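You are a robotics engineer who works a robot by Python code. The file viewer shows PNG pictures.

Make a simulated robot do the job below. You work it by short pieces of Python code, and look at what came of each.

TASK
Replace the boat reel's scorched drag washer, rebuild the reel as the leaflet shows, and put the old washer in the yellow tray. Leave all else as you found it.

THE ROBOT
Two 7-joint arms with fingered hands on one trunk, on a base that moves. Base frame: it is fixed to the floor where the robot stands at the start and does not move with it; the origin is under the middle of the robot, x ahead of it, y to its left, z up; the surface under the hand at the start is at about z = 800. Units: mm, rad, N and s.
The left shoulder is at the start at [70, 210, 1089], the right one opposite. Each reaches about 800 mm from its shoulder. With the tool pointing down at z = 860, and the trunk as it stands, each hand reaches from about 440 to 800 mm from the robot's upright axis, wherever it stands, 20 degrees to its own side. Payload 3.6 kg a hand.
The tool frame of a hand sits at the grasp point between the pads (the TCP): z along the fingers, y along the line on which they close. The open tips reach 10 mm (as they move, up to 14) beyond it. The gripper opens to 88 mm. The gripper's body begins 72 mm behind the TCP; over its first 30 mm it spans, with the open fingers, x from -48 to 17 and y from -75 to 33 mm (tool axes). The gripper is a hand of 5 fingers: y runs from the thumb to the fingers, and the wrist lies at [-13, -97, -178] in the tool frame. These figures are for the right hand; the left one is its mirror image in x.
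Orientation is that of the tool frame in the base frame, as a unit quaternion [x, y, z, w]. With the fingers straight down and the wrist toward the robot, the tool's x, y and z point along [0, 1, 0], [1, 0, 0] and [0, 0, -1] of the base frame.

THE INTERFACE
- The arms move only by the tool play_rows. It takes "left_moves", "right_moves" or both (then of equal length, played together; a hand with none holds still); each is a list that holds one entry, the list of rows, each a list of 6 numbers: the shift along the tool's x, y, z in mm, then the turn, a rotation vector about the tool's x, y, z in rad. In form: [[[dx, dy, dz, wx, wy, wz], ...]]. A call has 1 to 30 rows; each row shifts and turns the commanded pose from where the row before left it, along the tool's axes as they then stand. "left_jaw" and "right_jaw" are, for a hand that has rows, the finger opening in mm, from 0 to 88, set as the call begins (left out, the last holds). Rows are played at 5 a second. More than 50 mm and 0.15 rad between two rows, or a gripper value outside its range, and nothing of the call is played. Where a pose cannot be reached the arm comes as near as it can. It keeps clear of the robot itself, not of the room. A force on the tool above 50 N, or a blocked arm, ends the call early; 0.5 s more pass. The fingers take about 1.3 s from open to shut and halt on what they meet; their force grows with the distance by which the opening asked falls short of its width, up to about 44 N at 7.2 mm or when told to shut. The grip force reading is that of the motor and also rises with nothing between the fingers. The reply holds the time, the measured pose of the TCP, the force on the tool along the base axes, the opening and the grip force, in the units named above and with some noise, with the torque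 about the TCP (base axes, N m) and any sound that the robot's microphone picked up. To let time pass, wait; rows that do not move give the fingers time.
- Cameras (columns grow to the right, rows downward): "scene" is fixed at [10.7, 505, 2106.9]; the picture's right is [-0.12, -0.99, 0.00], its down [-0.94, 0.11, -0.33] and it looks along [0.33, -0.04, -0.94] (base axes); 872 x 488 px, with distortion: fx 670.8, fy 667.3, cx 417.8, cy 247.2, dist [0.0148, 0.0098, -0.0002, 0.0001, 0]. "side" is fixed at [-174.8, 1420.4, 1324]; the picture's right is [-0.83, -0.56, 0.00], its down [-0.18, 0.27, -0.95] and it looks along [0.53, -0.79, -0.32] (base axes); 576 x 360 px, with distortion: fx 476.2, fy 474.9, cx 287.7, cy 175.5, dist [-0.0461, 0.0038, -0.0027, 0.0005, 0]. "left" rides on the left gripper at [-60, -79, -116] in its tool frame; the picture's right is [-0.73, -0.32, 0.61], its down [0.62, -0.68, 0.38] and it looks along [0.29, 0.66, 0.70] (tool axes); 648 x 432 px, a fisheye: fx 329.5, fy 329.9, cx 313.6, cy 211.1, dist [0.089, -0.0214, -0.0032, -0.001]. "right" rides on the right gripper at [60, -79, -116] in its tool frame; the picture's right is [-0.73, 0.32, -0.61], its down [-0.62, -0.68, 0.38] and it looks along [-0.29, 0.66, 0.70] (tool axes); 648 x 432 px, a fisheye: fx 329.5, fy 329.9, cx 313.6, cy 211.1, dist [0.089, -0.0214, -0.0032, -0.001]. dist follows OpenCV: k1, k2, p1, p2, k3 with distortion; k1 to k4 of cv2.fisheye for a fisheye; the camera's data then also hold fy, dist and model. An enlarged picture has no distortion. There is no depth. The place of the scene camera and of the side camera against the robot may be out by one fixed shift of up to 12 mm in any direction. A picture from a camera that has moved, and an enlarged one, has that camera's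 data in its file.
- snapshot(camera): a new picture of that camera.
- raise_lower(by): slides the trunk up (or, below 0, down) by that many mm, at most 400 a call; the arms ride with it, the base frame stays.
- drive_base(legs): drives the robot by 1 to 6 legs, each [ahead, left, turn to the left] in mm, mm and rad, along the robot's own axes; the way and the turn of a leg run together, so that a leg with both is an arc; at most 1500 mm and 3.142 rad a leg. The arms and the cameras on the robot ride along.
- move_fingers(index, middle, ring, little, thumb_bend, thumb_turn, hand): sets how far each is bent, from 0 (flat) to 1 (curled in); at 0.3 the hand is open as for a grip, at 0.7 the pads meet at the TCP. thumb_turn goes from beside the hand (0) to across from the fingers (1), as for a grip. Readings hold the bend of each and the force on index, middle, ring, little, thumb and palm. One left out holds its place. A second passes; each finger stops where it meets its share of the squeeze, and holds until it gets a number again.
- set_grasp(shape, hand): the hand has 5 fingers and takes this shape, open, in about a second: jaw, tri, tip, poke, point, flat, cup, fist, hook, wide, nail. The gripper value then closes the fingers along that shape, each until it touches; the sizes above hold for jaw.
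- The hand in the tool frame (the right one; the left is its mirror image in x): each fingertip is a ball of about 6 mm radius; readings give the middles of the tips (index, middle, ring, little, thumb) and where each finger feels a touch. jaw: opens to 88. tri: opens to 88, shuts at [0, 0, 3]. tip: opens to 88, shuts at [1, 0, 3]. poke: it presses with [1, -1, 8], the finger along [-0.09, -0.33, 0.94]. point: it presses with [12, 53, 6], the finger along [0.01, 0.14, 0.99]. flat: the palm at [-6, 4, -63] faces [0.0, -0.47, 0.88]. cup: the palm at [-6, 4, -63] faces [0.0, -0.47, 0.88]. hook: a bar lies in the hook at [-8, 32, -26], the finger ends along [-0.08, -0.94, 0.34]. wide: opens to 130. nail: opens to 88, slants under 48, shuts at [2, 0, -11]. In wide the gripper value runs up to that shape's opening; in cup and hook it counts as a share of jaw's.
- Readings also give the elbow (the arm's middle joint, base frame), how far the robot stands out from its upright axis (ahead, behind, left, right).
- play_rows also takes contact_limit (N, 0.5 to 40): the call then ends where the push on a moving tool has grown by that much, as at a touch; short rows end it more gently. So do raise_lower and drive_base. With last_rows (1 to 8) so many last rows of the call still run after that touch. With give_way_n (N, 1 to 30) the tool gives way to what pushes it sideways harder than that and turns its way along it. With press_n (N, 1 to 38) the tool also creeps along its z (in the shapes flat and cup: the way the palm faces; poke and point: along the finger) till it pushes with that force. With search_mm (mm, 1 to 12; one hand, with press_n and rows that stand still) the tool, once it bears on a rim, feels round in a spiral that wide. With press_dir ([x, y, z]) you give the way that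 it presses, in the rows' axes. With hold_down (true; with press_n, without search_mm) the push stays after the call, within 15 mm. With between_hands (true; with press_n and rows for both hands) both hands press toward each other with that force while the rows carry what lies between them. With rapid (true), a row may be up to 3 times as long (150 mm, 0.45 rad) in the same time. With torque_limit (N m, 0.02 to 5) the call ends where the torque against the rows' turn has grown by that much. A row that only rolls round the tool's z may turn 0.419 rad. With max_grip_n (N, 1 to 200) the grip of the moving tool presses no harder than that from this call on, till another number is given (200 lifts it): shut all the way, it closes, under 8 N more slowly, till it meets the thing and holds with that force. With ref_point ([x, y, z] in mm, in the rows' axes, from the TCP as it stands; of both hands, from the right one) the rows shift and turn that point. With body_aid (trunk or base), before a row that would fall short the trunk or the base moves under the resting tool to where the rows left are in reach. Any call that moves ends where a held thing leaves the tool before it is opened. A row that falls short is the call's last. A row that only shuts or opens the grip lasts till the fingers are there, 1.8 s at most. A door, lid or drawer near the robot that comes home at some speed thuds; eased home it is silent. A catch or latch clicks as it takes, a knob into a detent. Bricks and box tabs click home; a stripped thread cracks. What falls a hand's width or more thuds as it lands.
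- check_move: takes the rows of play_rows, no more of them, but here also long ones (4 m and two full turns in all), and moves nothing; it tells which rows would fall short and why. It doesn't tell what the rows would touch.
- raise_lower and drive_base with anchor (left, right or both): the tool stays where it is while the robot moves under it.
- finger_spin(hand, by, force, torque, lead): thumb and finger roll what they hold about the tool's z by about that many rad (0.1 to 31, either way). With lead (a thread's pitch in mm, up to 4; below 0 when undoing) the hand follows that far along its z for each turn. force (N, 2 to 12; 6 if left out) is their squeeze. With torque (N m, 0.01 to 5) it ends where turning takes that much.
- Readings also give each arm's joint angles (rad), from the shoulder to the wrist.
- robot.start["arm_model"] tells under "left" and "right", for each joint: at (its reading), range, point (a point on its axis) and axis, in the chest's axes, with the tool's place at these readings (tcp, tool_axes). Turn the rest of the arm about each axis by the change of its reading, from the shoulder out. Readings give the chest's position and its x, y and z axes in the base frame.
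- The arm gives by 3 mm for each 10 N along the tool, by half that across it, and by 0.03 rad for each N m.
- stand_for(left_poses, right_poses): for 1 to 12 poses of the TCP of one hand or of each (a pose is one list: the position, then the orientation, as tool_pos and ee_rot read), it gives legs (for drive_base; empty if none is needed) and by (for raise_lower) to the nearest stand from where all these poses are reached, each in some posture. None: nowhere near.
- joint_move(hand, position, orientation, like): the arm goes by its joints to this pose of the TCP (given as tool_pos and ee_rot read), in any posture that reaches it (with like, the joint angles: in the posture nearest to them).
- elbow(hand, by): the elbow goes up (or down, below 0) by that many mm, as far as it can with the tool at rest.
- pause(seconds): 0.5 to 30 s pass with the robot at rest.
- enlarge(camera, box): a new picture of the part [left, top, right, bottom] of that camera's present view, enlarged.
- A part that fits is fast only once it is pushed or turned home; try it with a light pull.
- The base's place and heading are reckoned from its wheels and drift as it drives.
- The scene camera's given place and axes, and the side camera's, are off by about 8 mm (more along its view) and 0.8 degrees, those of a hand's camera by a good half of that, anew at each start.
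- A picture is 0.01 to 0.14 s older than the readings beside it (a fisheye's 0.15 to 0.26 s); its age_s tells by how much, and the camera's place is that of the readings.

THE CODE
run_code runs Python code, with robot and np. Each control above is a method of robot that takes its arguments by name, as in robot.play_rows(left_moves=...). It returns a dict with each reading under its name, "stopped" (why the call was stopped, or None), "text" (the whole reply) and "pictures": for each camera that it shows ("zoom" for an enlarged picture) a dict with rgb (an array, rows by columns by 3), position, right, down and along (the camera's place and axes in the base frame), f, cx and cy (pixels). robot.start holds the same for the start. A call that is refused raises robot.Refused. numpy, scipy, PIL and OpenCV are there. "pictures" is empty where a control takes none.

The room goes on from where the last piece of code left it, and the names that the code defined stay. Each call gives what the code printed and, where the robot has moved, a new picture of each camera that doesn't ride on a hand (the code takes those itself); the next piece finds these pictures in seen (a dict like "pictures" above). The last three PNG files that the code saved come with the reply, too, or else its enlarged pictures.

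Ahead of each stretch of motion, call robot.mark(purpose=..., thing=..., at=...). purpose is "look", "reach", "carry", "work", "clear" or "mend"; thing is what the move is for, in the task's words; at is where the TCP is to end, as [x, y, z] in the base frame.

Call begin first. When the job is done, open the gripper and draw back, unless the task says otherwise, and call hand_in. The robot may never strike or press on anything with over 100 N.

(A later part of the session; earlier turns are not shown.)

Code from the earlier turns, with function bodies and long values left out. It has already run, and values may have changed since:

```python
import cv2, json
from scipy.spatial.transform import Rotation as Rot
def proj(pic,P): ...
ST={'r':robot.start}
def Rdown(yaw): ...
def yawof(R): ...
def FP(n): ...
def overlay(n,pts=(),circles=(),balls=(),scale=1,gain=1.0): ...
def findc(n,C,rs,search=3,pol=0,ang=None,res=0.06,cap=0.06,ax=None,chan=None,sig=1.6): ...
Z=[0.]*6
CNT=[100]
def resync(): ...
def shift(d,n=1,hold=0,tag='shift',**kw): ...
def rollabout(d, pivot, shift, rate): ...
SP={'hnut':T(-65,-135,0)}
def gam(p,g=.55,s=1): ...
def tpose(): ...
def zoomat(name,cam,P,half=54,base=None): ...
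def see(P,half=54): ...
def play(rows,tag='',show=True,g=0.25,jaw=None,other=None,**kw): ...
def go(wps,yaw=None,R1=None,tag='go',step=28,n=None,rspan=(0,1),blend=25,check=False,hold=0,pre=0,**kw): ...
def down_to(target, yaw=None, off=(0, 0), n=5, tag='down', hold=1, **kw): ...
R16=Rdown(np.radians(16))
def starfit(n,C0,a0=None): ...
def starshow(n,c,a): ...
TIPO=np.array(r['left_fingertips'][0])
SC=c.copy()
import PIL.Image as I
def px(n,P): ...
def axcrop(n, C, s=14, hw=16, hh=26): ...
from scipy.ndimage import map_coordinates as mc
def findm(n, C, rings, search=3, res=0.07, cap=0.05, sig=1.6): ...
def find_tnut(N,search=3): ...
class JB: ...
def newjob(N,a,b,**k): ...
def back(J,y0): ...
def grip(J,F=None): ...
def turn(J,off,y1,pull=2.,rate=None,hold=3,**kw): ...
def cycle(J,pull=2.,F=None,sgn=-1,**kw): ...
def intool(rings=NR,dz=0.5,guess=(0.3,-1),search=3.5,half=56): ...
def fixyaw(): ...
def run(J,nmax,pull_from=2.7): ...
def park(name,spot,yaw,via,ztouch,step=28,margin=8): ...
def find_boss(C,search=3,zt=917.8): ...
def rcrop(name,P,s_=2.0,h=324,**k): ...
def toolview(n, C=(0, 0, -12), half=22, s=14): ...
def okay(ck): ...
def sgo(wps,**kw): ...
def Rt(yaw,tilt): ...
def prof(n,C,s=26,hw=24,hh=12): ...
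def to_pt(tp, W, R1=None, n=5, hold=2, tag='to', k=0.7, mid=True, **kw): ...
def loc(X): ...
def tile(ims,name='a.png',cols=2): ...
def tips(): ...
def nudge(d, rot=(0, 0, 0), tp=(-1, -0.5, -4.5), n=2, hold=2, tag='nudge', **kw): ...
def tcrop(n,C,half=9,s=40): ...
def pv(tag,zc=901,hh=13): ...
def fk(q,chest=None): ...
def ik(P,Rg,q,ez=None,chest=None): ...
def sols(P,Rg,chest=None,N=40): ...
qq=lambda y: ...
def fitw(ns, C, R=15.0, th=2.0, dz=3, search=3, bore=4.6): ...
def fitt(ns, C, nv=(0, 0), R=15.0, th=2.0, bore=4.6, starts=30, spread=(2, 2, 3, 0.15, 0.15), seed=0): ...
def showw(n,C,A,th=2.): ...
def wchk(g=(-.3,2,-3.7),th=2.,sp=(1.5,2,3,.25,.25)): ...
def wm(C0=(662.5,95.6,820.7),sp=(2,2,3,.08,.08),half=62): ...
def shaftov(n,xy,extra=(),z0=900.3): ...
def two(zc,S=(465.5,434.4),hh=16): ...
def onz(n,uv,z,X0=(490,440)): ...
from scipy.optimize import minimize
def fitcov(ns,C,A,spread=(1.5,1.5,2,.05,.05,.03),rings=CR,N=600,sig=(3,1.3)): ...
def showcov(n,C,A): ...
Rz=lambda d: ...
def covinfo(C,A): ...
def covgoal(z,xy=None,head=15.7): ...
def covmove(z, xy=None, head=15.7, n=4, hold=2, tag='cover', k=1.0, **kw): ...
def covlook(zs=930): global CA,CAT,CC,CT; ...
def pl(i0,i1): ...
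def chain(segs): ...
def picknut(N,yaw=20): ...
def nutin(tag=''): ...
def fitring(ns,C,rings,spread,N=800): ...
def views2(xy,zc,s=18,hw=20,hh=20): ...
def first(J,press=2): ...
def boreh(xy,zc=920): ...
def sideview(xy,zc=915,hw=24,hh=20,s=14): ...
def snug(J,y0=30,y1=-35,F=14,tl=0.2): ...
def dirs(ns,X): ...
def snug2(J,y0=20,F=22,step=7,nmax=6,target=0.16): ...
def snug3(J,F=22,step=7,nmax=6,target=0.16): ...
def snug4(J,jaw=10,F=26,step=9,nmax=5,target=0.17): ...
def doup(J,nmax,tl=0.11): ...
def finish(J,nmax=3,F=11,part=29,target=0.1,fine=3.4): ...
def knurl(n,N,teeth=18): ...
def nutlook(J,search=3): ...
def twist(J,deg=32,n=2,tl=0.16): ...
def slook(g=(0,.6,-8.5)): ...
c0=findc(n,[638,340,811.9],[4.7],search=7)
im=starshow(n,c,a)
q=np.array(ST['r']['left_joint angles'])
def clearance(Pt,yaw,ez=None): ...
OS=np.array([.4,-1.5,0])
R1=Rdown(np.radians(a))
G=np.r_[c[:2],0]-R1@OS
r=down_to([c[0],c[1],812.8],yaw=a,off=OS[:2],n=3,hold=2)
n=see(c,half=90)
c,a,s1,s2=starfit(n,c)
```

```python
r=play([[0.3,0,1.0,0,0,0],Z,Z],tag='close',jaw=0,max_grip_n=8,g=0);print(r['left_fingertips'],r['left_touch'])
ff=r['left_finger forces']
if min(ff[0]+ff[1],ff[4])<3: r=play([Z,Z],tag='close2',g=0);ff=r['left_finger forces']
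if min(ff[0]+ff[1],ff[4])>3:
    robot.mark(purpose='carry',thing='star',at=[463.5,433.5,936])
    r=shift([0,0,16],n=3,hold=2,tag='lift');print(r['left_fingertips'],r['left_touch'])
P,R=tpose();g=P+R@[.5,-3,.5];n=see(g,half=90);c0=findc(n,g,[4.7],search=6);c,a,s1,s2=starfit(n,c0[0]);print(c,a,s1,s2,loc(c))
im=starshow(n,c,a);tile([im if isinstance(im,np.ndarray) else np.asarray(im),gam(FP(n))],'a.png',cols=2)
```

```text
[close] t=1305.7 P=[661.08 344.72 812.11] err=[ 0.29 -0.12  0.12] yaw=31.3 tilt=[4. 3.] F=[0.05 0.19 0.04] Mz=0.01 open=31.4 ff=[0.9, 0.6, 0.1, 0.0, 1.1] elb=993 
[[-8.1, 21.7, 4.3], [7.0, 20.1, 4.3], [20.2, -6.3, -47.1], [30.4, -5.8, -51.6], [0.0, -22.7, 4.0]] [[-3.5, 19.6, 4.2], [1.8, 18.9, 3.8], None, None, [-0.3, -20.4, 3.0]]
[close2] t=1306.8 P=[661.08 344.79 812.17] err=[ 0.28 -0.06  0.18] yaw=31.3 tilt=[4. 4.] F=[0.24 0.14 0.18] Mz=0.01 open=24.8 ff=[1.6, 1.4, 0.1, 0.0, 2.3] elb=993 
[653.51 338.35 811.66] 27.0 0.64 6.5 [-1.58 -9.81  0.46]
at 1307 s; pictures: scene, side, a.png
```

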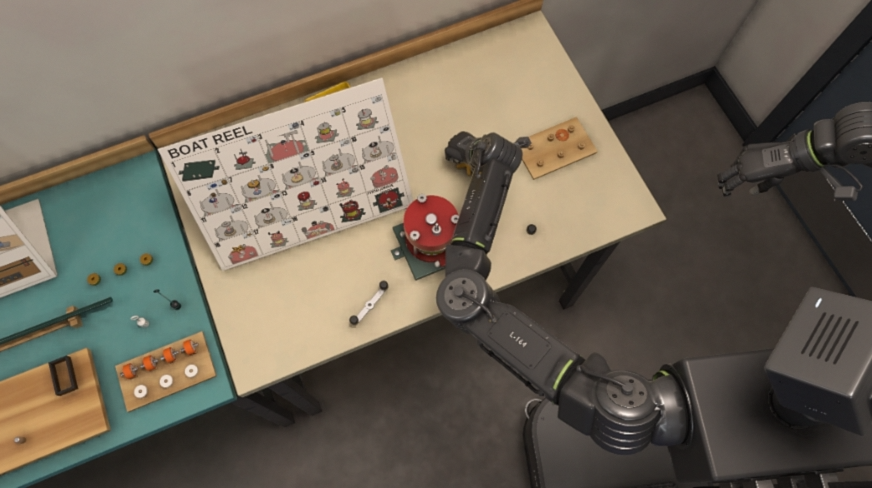

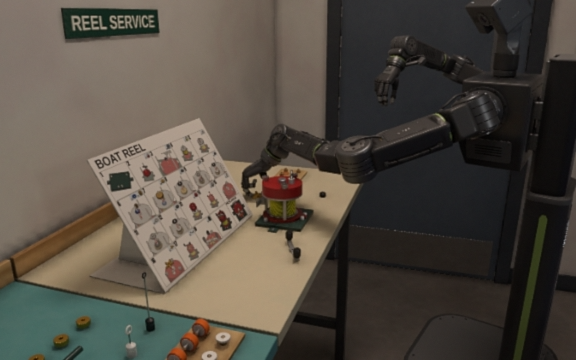

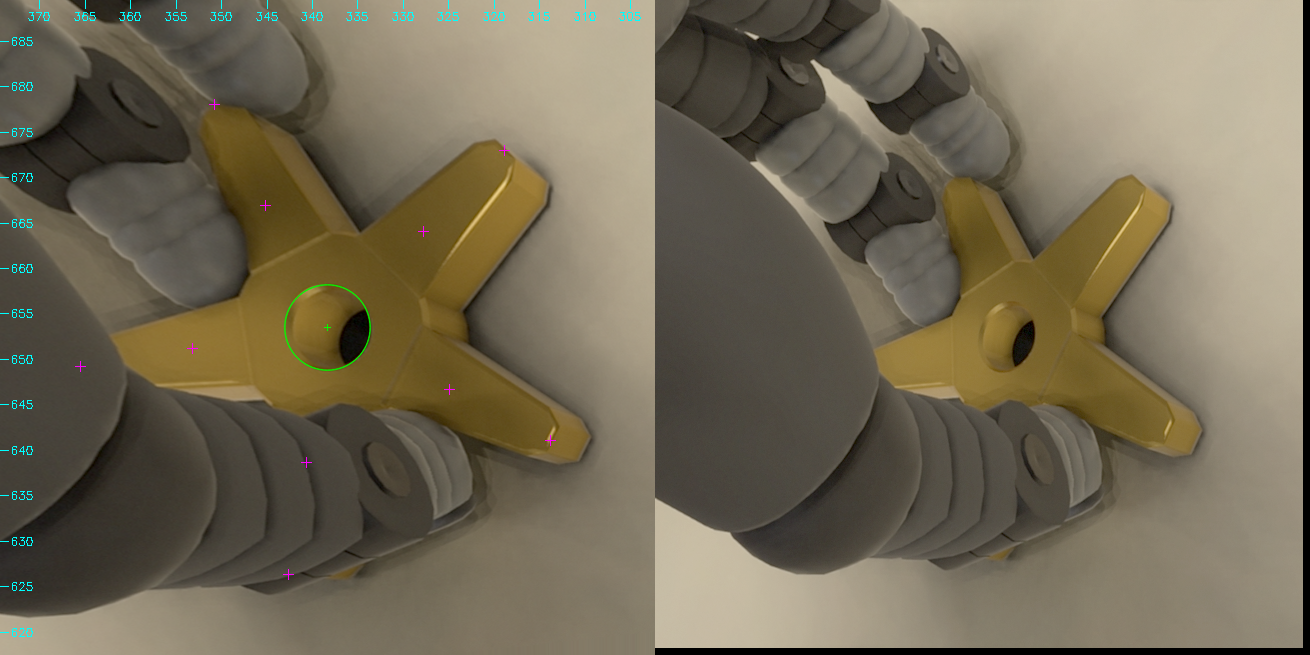

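```python
r=play([Z]*5,tag='close3',g=0);print(r['left_fingertips'],r['left_touch'])
def starin(g=(0,-8,.5),search=6):
    P,R=tpose();g=P+R@np.array(g,float);n=see(g,half=90);c0=findc(n,g,[4.7],search=search);c,a,s1,s2=starfit(n,c0[0]);print('star',np.round(c,1),a,s1,s2,np.round(loc(c),1))
    im=starshow(n,c,a);tile([im if isinstance(im,np.ndarray) else np.asarray(im),gam(FP(n))],'a.png',cols=2);return c,a,n
c,a,n=starin()
```

```text
[close3] t=1307.9 P=[661.08 344.78 812.06] err=[ 0.28 -0.07  0.07] yaw=31.3 tilt=[4. 3.] F=[0.   0.47 0.03] Mz=0.01 open=21.2 ff=[1.2, 4.9, 0.1, 0.1, 4.6] elb=993 
[[-7.8, 18.9, 3.0], [8.2, 5.7, 4.0], [20.9, -5.2, -53.8], [31.0, -4.7, -58.0], [-0.1, -22.6, 3.5]] [[-3.8, 18.5, 3.0], [6.2, 3.9, 3.5], None, None, [2.0, -19.5, 2.0]]
star [655.7 340.3 811.5] 31.0 0.59 5.4 [-1.1 -6.9  0.5]
at 1308 s; pictures: scene, side, a.png
```

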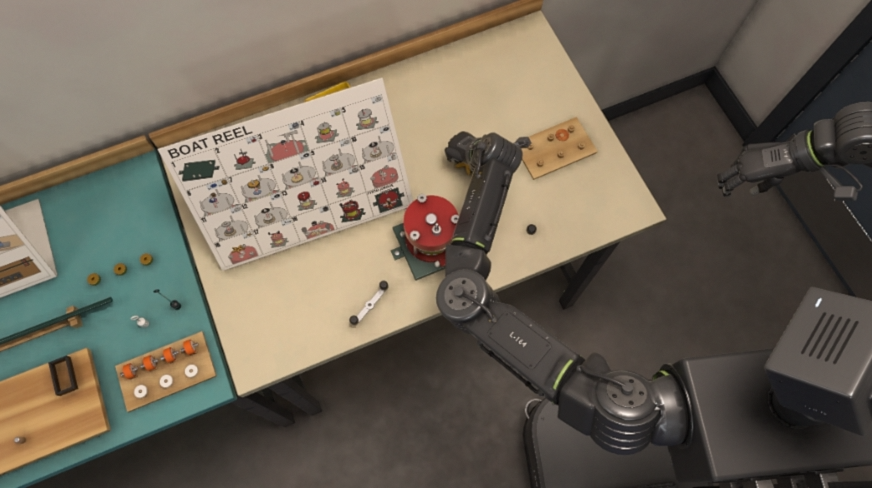

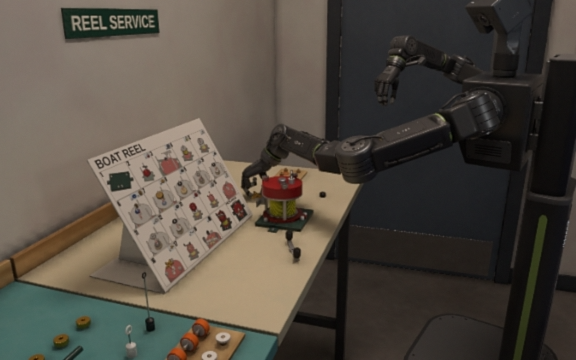

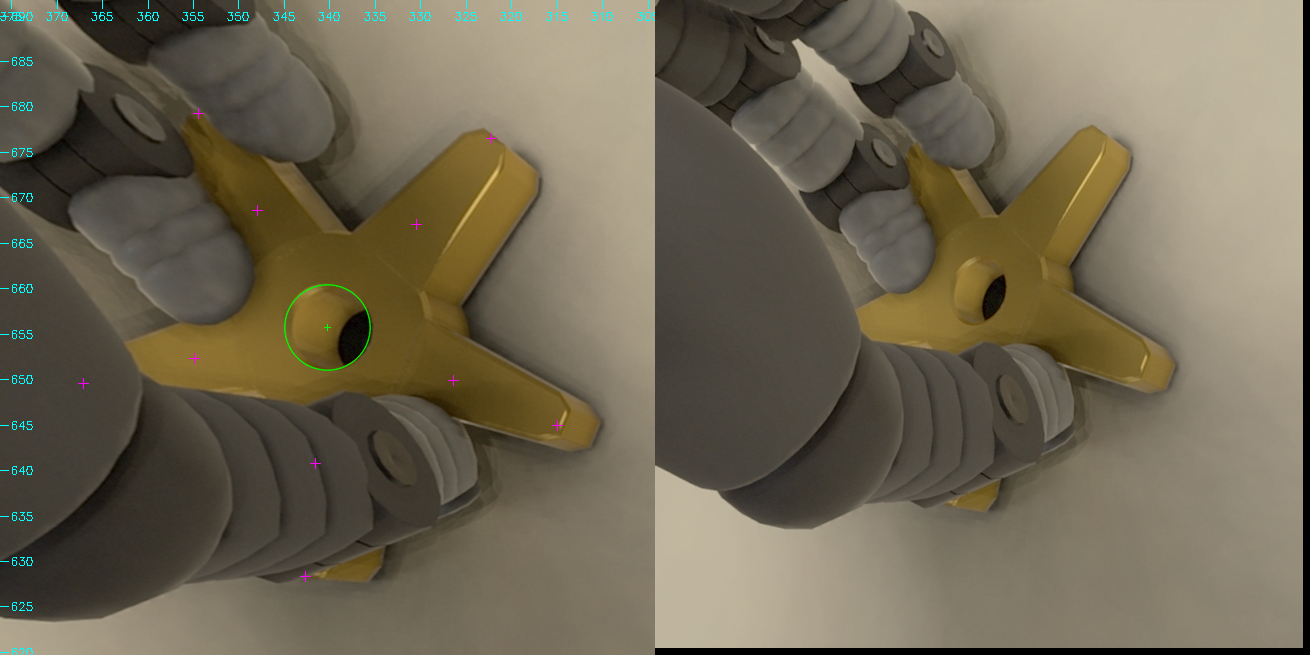

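```python
robot.mark(purpose='carry',thing='star',at=[463.5,433.5,936])
r=shift([0,0,15],n=3,hold=2,tag='lift');print(r['left_fingertips'],r['left_touch'])
c,a,n=starin((-1,-6.5,.5),search=4)
def starpose(ns,C,a,spread=(1,1,1.5,.1,.1,.03)):
    # full pose of the star's top face from its bore and arm edges
    segs=[];th=np.radians(np.arange(0,360,8));X0=[np.c_[4.7*np.cos(th),4.7*np.sin(th),0*th]];V0=[np.c_[-np.sin(th),np.cos(th),0*th]];W=[np.full(len(th),2.)]
    for k in range(5):
        t=np.radians(72*k);u=np.array([np.cos(t),np.sin(t),0]);v=np.array([-u[1],u[0],0]);s=np.arange(11,25.1,1.);w=4.75-(s-9)*0.115
        for sg in(-1,1): X0.append(s[:,None]*u+sg*w[:,None]*v);V0.append(np.tile(u-sg*.115*v,(len(s),1)));W.append(np.ones(len(s)))
    X0,V0,W=np.vstack(X0),np.vstack(V0),np.concatenate(W);A=Rz(a);G=[]
    for k in ns:
        q=FP(k);L=cv2.GaussianBlur(np.log(np.asarray(q['rgb']).astype(np.float32)+12),(0,0),1.6);gy,gx=np.gradient(L,axis=(0,1));G.append((q,gx,gy))
    def sc(x):
        B=A@Rot.from_rotvec(x[3:]).as_matrix();X=C+x[:3]+X0@B.T;t=0
        for q,gx,gy in G:
            uv=proj(q,X);tv=proj(q,X+.1*V0@B.T)-uv;m=np.c_[tv[:,1],-tv[:,0]];m/=np.linalg.norm(m,axis=1)[:,None]
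            g=np.stack([mc(gx[...,k],[uv[:,1],uv[:,0]],order=1)*m[:,0]+mc(gy[...,k],[uv[:,1],uv[:,0]],order=1)*m[:,1] for k in range(3)],-1)
            t+=(W*np.tanh(np.sqrt((g**2).mean(1))/.04)).sum()/W.sum()
        return t/len(G)
    rg=np.random.default_rng(0);cand=[np.array(spread)*rg.uniform(-1,1,6) for i in range(1200)];cand.sort(key=lambda x:-sc(x));out=[]
    for x in cand[:5]:
        m=minimize(lambda x:-sc(x),x,method='Nelder-Mead',options=dict(initial_simplex=x+np.r_[np.zeros((1,6)),np.diag([.3,.3,.5,.02,.02,.01])],xatol=.002,fatol=1e-5,maxfev=900));out.append((-m.fun,tuple(m.x)))
    s,x=max(out);x=np.array(x);B=A@Rot.from_rotvec(x[3:]).as_matrix();return C+x[:3],B,round(s,2),C+x[:3]+X0@B.T
C,B,s,X=starpose([n],c,a);print(C,np.round(loc(C),1),np.degrees(B[:2,2]),s)
im=gam(FP(n)).copy()
for u in proj(FP(n),X): cv2.circle(im,(int(round(u[0])),int(round(u[1]))),1,(0,255,0),-1)
I.fromarray(im).save('b.png')
```

```text
[lift] t=1309.1 P=[659.69 344.87 826.18] err=[-1.11  0.02 -0.81] yaw=31.3 tilt=[4. 4.] F=[-0.13  0.39 -0.32] Mz=0.0 open=21.1 ff=[1.2, 4.9, 0.1, 0.0, 4.7] elb=997 
[[-7.8, 18.9, 3.0], [7.6, 6.8, 2.0], [20.9, -5.2, -53.8], [31.0, -4.7, -58.0], [-0.1, -22.6, 3.5]] [[-3.7, 18.9, 2.9], [5.6, 4.4, 4.0], None, None, [2.0, -18.2, 3.5]]
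star [654.5 340.8 825.6] 31.0 0.47 5.6 [-0.8 -6.6  0.5]
[654.86 341.31 824.32] [-0.5 -6.   1.8] [-2.72  0.68] 0.75
at 1309 s; pictures: scene, side, a.png, b.png
```

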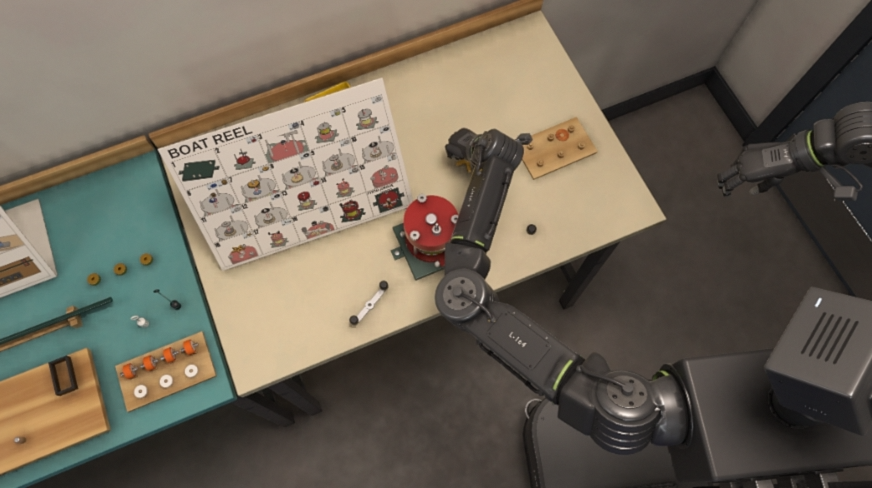

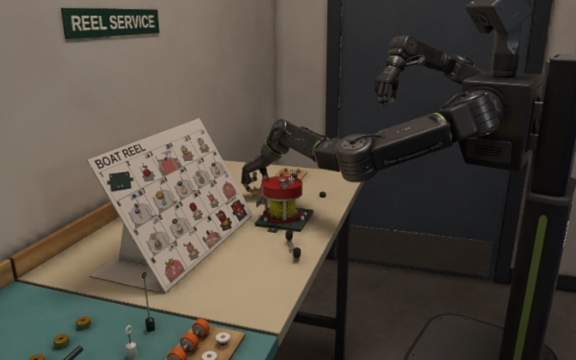

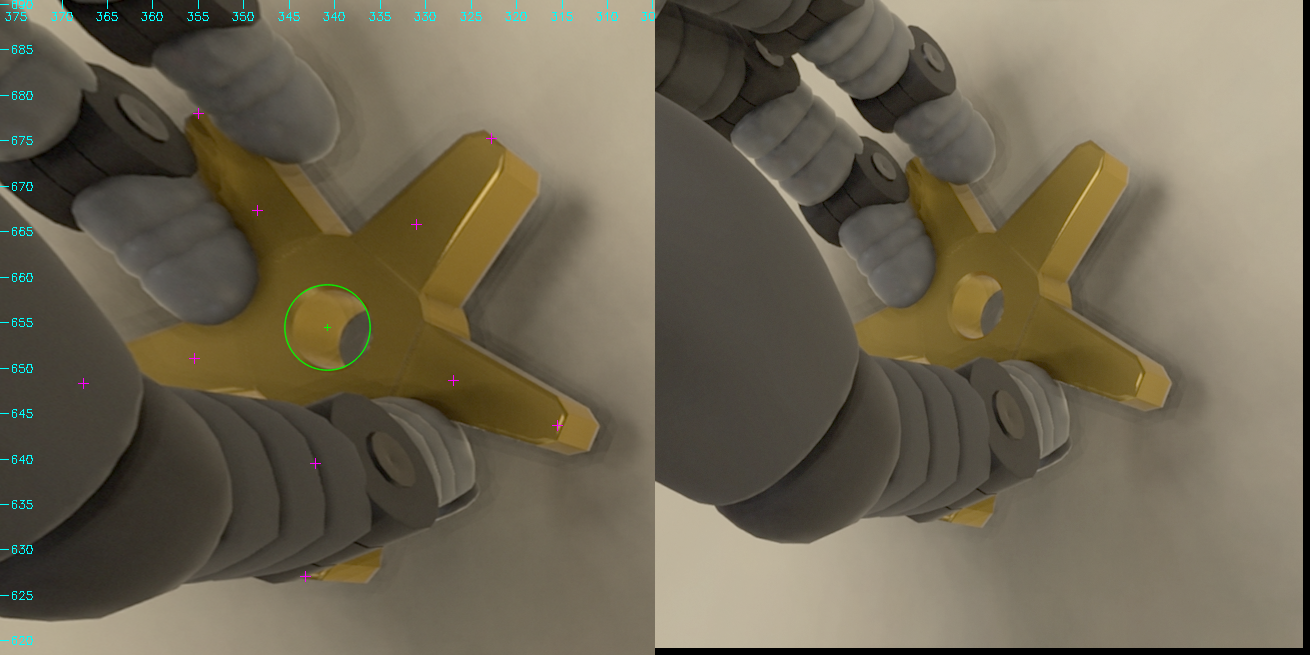

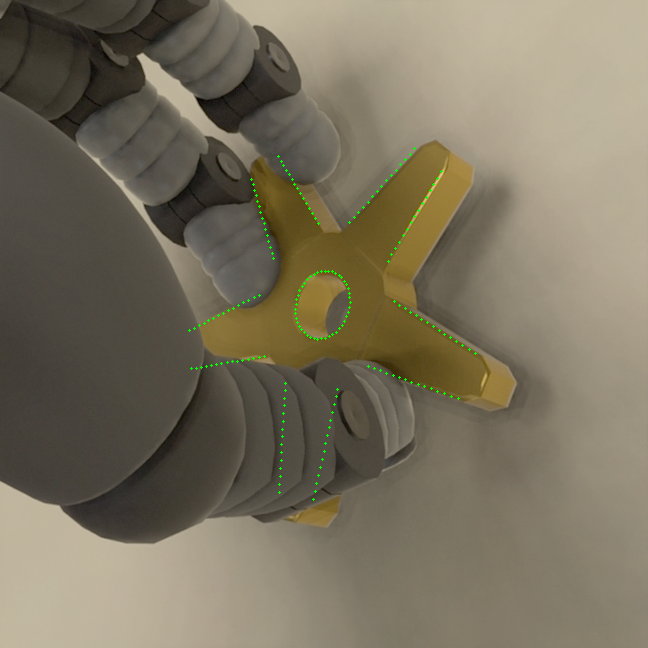

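```python
print(TIPO,SC,np.degrees(yawof(R16)))
SH=np.array([463.8,433.4]);OS=np.array([-.7,-6.4,0])
for yw in (55,45,35,25):
    G=np.r_[SH,961]-Rdown(np.radians(yw))@OS
    wps=[[655,346,880],[600,375,955],[490,432,972],G+[0,0,6],G]
    ck=go(wps,yaw=yw,step=22,rspan=(.4,.95),blend=20,check=True);print(yw,ck[:160])
    if okay(ck): break
r=sgo(wps,yaw=yw,step=22,rspan=(.4,.95),blend=20,hold=2);print(r['left_joint angles'],r['left_fingertips'])
c,a,n=starin((-.7,-6.4,1),search=3)
n2,rn=views2(SH,950,s=13,hw=30,hh=22);dirs([rn,n2],[*SH,950])
```

```text
[-0.5 48.7  2.1] [463.08 436.09 935.7 ] 16.0
55 left hand would fall short: row 16, 17 (row 16: joint 3, 6 at its end (1 is at the shoulder); short by 7.0 mm and 0.017 rad; another posture of the arm reaches 
45 left hand would fall short: row 18 (row 18: joint 3, 6 at its end (1 is at the shoulder); short by 7.0 mm and 0.0 rad; another posture of the arm reaches the la
35 every row is in reach
[go] t=1313.4 P=[467.43 438.29 961.17] err=[-1.21  0.65  0.17] yaw=34.8 tilt=[ 2. -1.] F=[ 0.01 -0.08 -0.02] Mz=0.02 open=21.2 ff=[4.5, 9.4, 0.0, 0.0, 4.5] elb=1103 
[1.93, 1.52, -1.796, 2.049, 1.058, -1.407, 1.159] [[-7.8, 18.9, 3.0], [7.0, 6.6, 4.6], [21.1, -3.5, -55.0], [30.7, -3.6, -59.0], [-0.7, -21.5, 1.1]]
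star [463.7 434.6 960.2] 35.5 0.55 4.7 [-0.9 -5.2  1. ]
R561 d [0.2  0.98] e [ 0.98 -0.2 ] tan 0.37
L562 d [0.3  0.95] e [ 0.95 -0.3 ] tan 1.36
at 1313 s; pictures: scene, side, a.png, b.png
```

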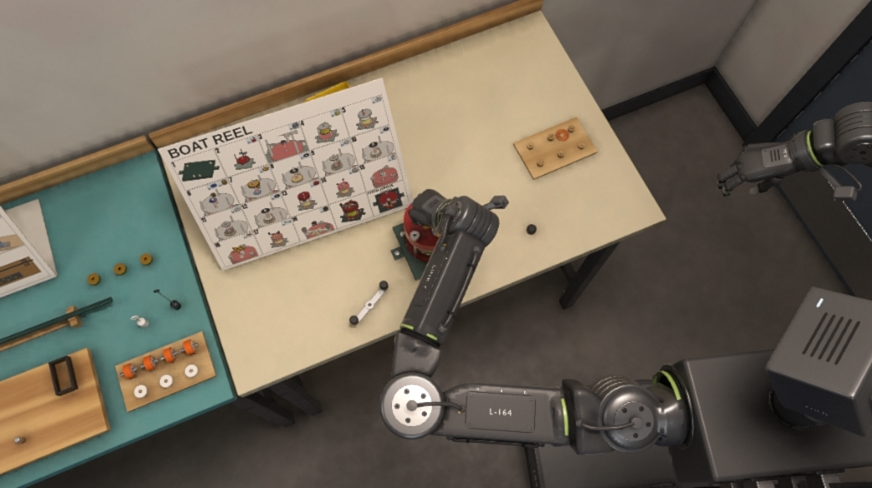

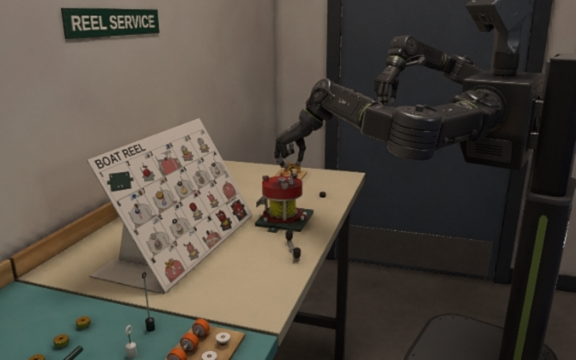

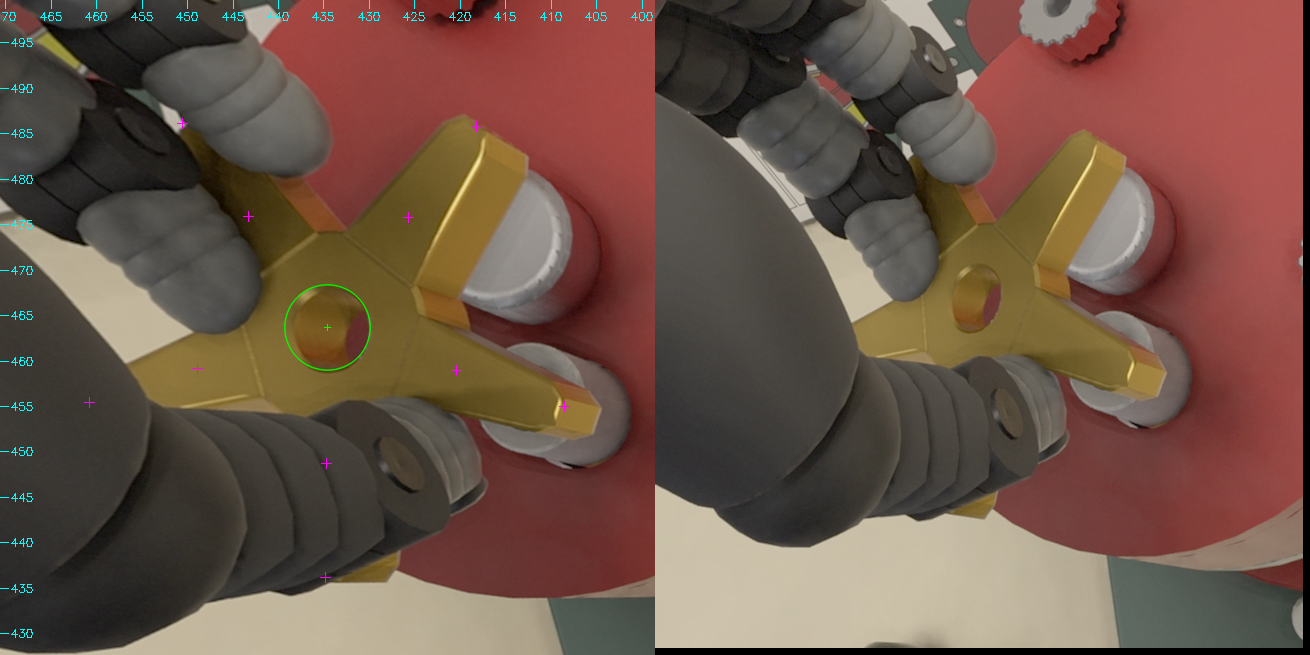

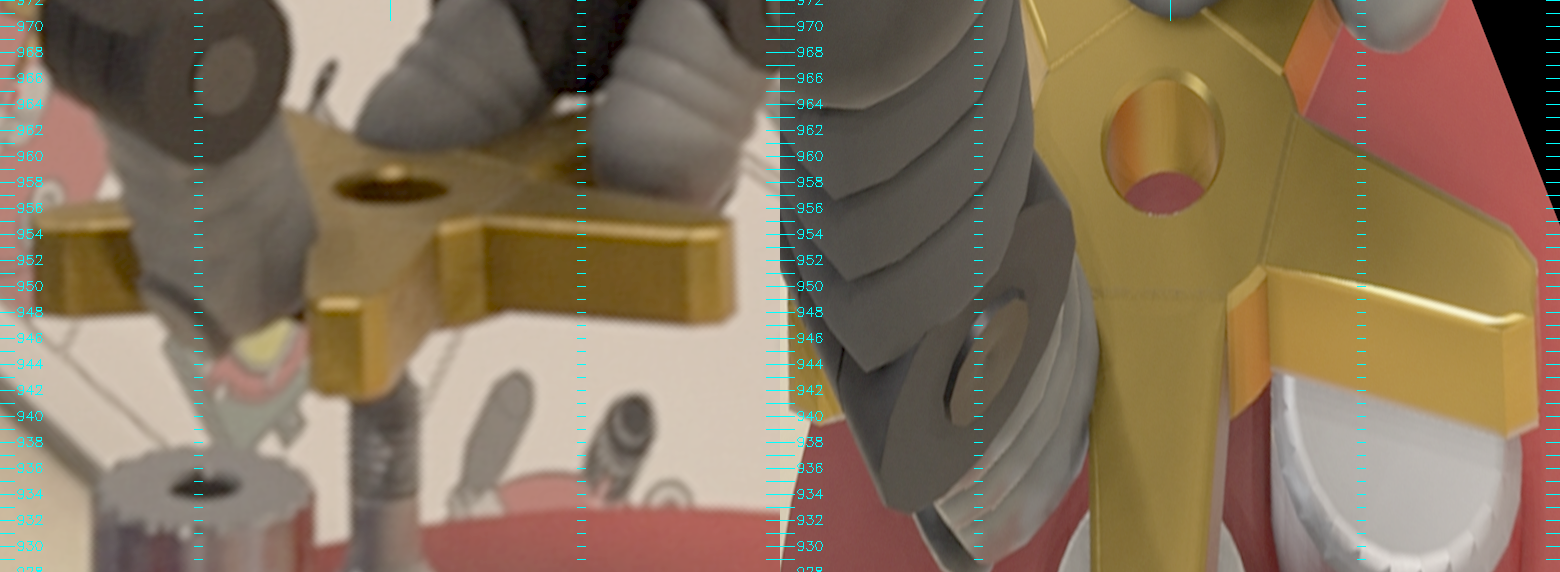

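```python
n3=see([464,434,930],half=70)
Ns,s=findm(n3,[463.8,433.6,922],[(7.7,1,0),(8,.6,-.6)],search=4);print('sleeve',Ns,s)
CNT[0]+=1;rn='R%d'%CNT[0];zoomat(rn,'right',[464,434,935],half=54)
I.fromarray(np.hstack([prof(rn,[*SH,938],s=15,hw=22,hh=32),prof(n3,[*SH,938],s=15,hw=22,hh=32)])).save('b.png')
I.fromarray(gam(overlay(n3,circles=[(Ns,7.7)]))).save('a.png')
```

```text
sleeve [462.82 435.21 922.  ] 0.45
at 1313 s; pictures: b.png, a.png
```

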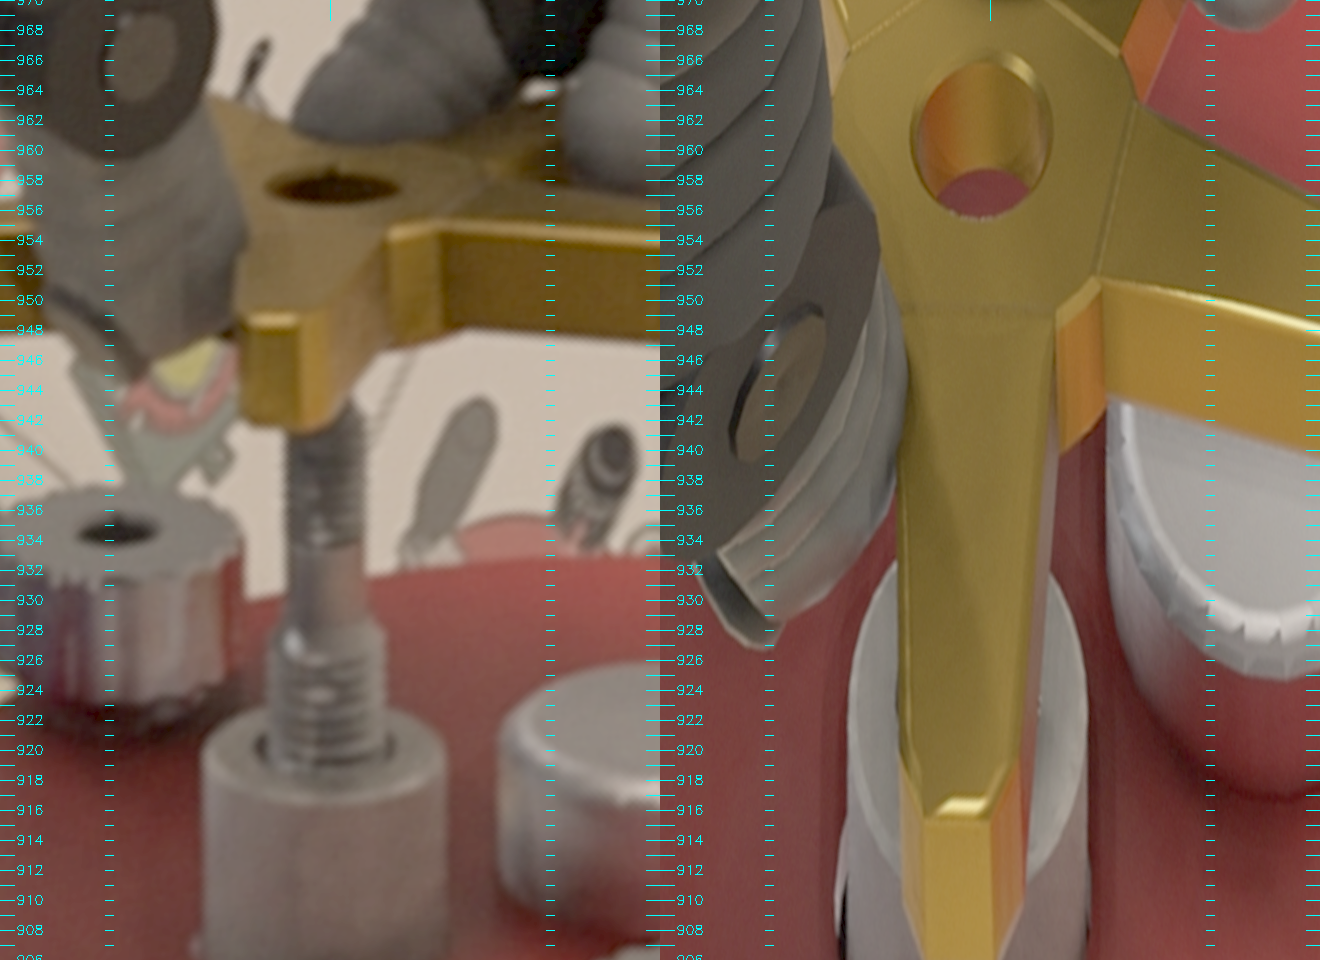

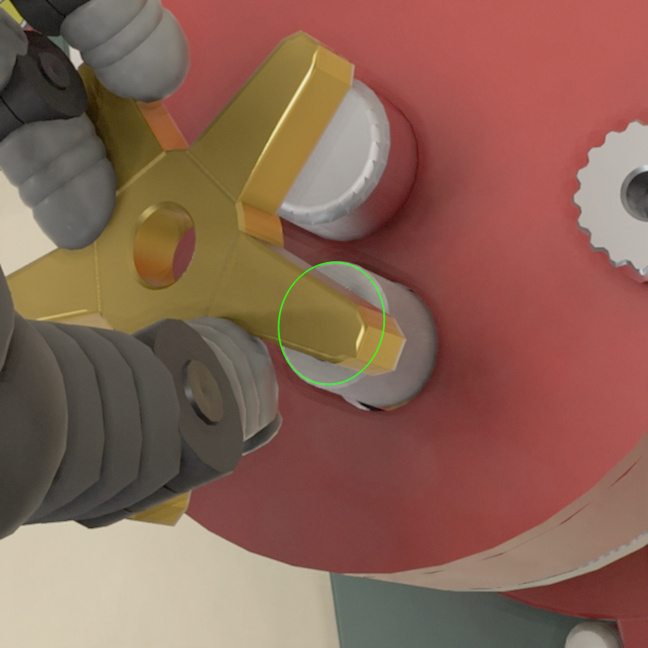

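```python
R_=ST['cmd'][1]
steps=[(-.6,-.5,-2),(-.25,-.2,-3)]+[(0,0,-3.5)]*4+[(0,0,-1.5)]*5
r=play([[*map(float,R_.T@np.array(d,float)),0,0,0] for d in steps],tag='thread',contact_limit=1.6);print(r['left_fingertips'])
n2,rn=views2(SH,930,s=13,hw=30,hh=22)
c,a,n=starin((-.9,-5.2,1),search=3)
```

```text
[thread] t=1316.1 P=[468.54 438.65 939.15] err=[1.05 1.54 4.61] yaw=34.8 tilt=[2. 2.] F=[-0.5 -0.5 -0.6] Mz=-0.03 open=21.2 ff=[3.3, 8.4, 0.0, 0.1, 4.8] elb=1102 ["stopped in row 11 (left hand): the force on the tool changed by as much as was asked; the commanded pose now lies on the row's line, as far along as the tool got"]
[[-7.8, 18.9, 3.0], [7.5, 7.1, 2.6], [21.1, -3.5, -55.0], [30.7, -3.6, -59.0], [-0.4, -22.1, 1.6]]
star [464.2 434.8 938.1] 33.5 0.79 5.6 [-0.7 -5.8  1. ]
at 1316 s; pictures: scene, side, b.png, a.png
```

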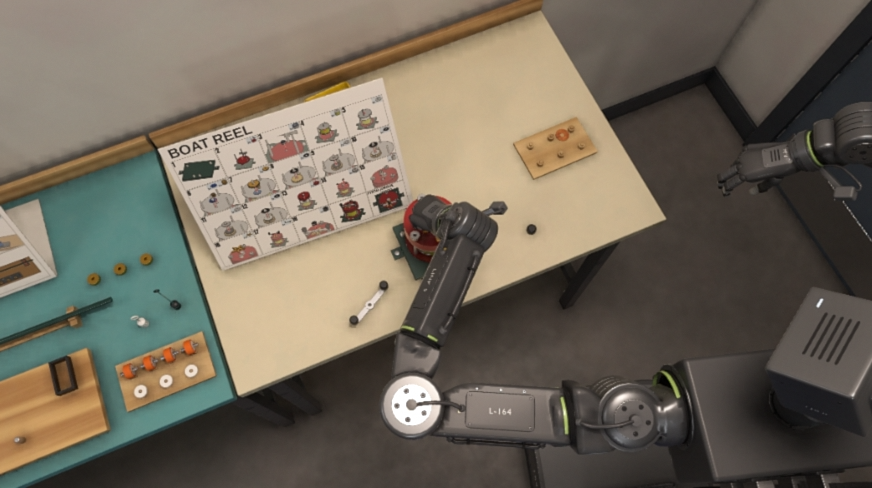

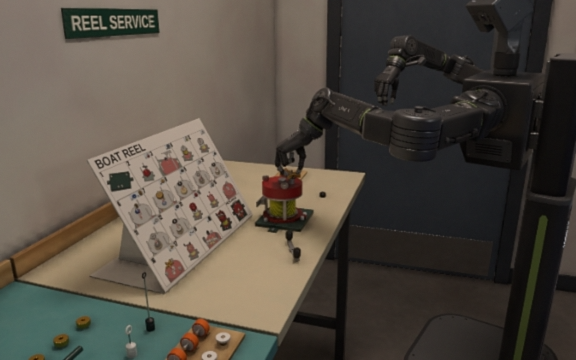

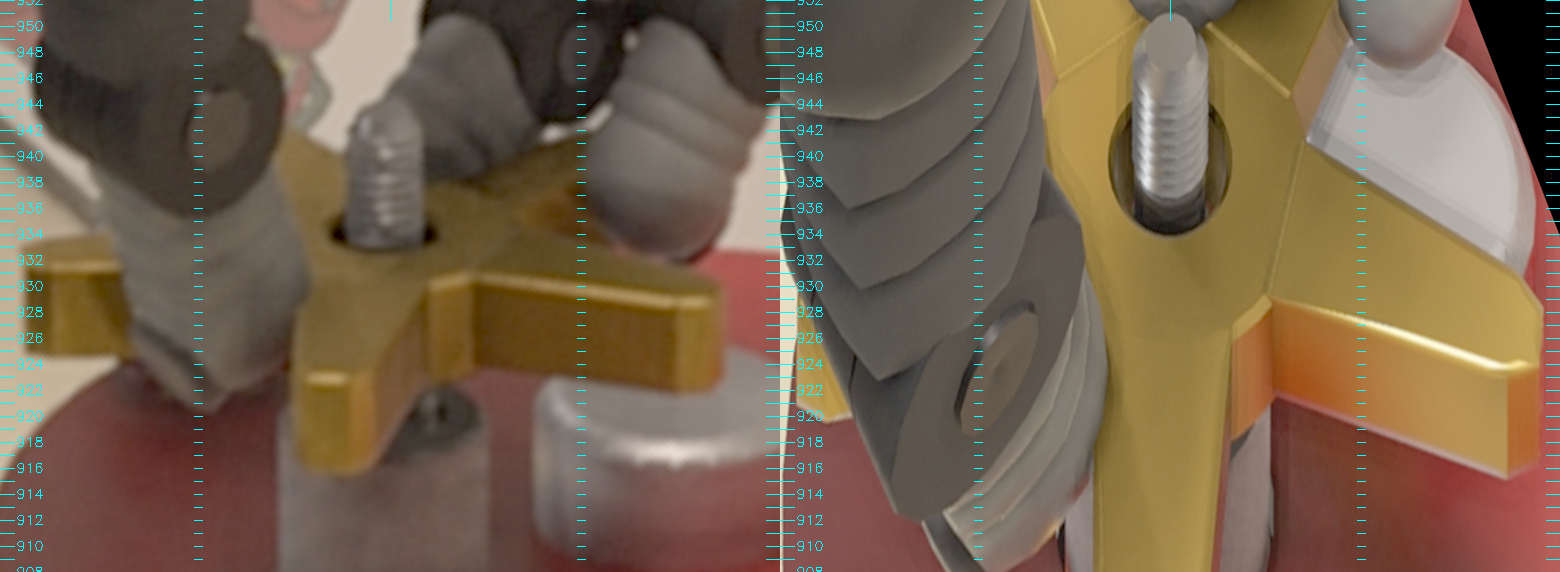

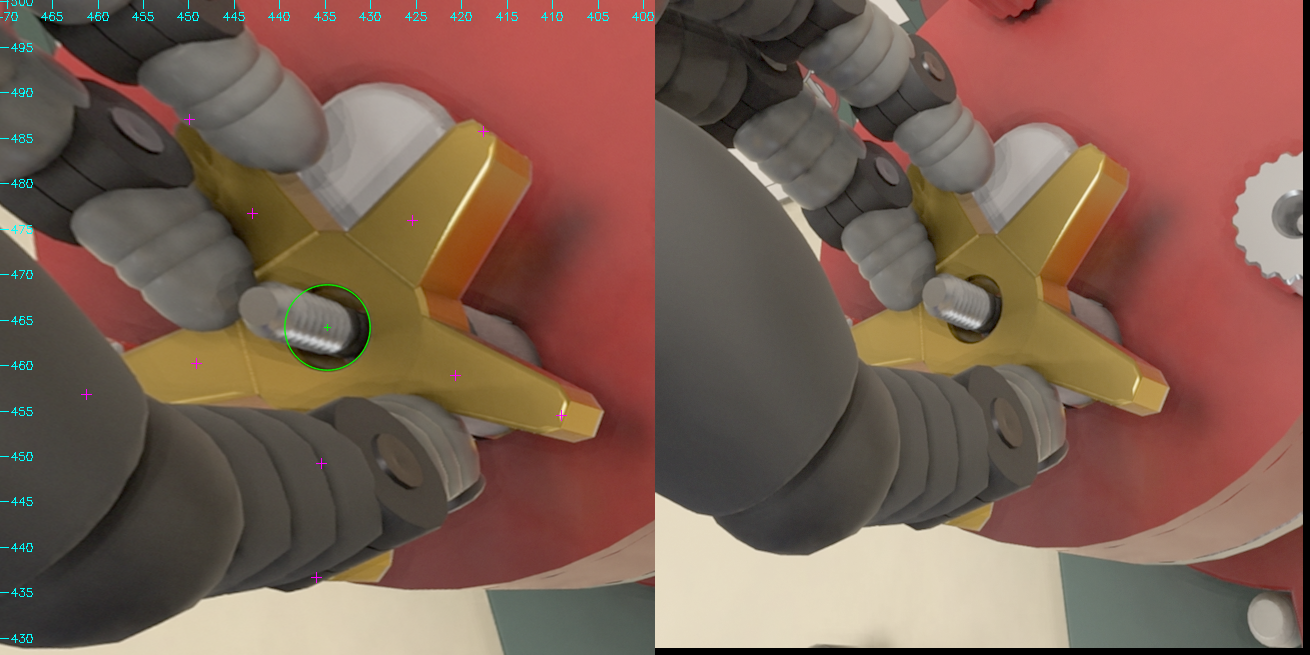

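```python
P,R=tpose();robot.mark(purpose='work',thing='star',at=[float(c[0]),float(c[1]),931.5])
cc,Q=ST['cmd'];pv_=cc+(c-P)
rows=rollabout(np.radians(-95),pv_,np.zeros(3),0.22)+[Z]*2
print(robot.check_move(left_moves=[rows])['text'].split('\n')[0])
r=play(rows,tag='start',g=0,press_n=1.5,torque_limit=0.25);print(r['left_joint angles'],r['left_fingertips'])
n2,rn=views2(SH,930,s=13,hw=30,hh=22)
c,a,n=starin((-.7,-5.8,1),search=4)
```

```text
every row is in reach
[start] t=1318.7 P=[467.11 428.21 937.59] err=[-0.58 -1.89 -1.56] yaw=-60.1 tilt=[-0. -7.] F=[2.45 2.26 1.57] Mz=0.0 open=21.1 ff=[4.9, 13.3, 0.1, 0.1, 7.3] elb=1102 
[1.759, 1.459, -1.717, 1.525, 2.147, -1.26, -1.058] [[-8.6, 17.4, 2.8], [7.9, 6.3, 4.6], [21.1, -3.5, -55.0], [30.7, -3.6, -59.0], [0.1, -21.6, 2.1]]
star [463.9 432.9 936.6] 10.0 0.75 5.2 [-0.4 -5.7  1. ]
at 1319 s; pictures: scene, side, b.png, a.png
```

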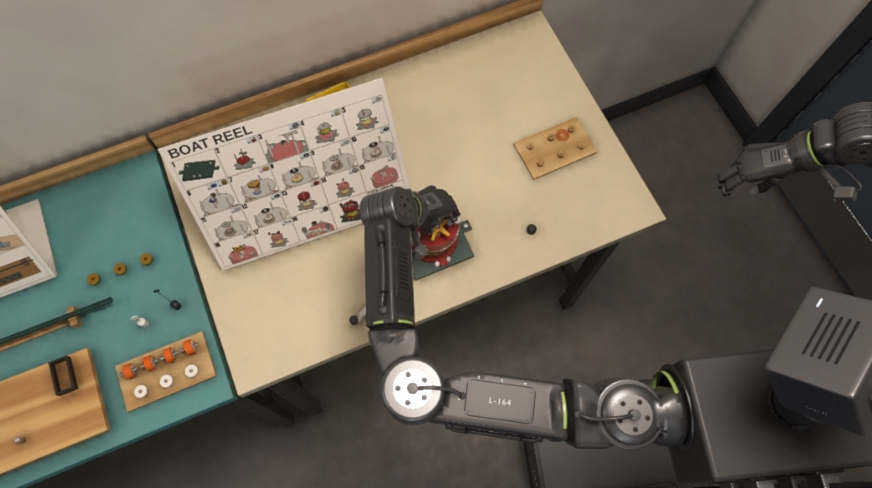

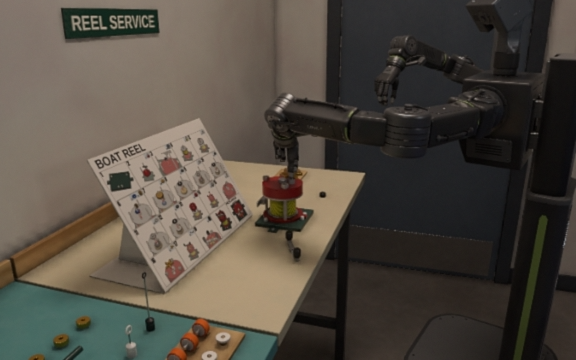

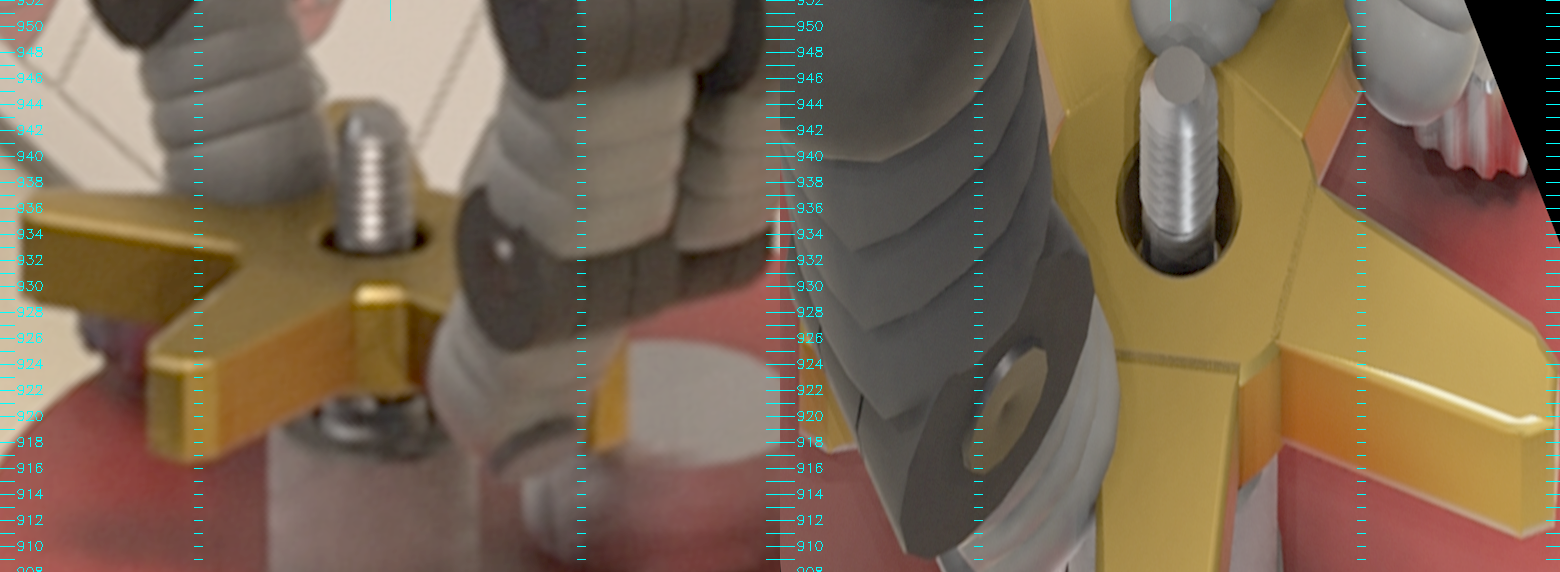

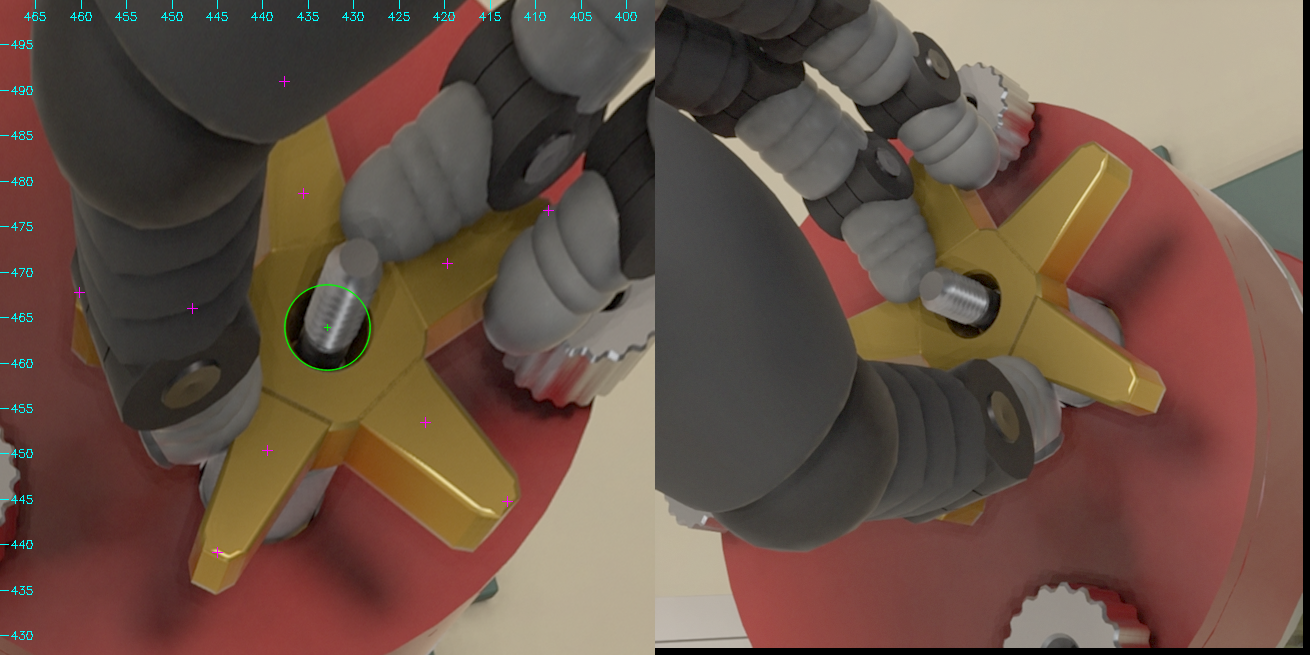

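```python
r=play([Z,Z,Z],tag='open',jaw=88,g=0);resync();print(r['left_fingertips'])
n2,rn=views2(SH,930,s=13,hw=30,hh=22)
n=see([464,433,936],half=100);c0=findc(n,[464,433,936],[4.7],search=4);c,a,s1,s2=starfit(n,c0[0]);print(c,a,s1,s2,loc(c))
im=starshow(n,c,a);tile([im if isinstance(im,np.ndarray) else np.asarray(im),gam(FP(n))],'a.png',cols=2)
```

```text
[open] t=1324.2 P=[466.06 429.03 937.48] err=[-1.04  0.82 -0.1 ] yaw=-60.0 tilt=[-1. -5.] F=[0.24 0.19 0.19] Mz=-0.02 open=82.4 ff=[0.0, 0.0, 0.0, 0.1, 0.0] elb=1102 
[[-6.8, 49.1, 3.2], [6.3, 50.5, 3.2], [21.9, -6.2, -46.7], [31.0, -6.8, -51.6], [0.3, -49.8, 1.0]]
[464.32 433.64 936.  ] 10.0 0.77 6.4 [ 0.81 -4.87  1.46]
at 1324 s; pictures: scene, side, b.png, a.png
```

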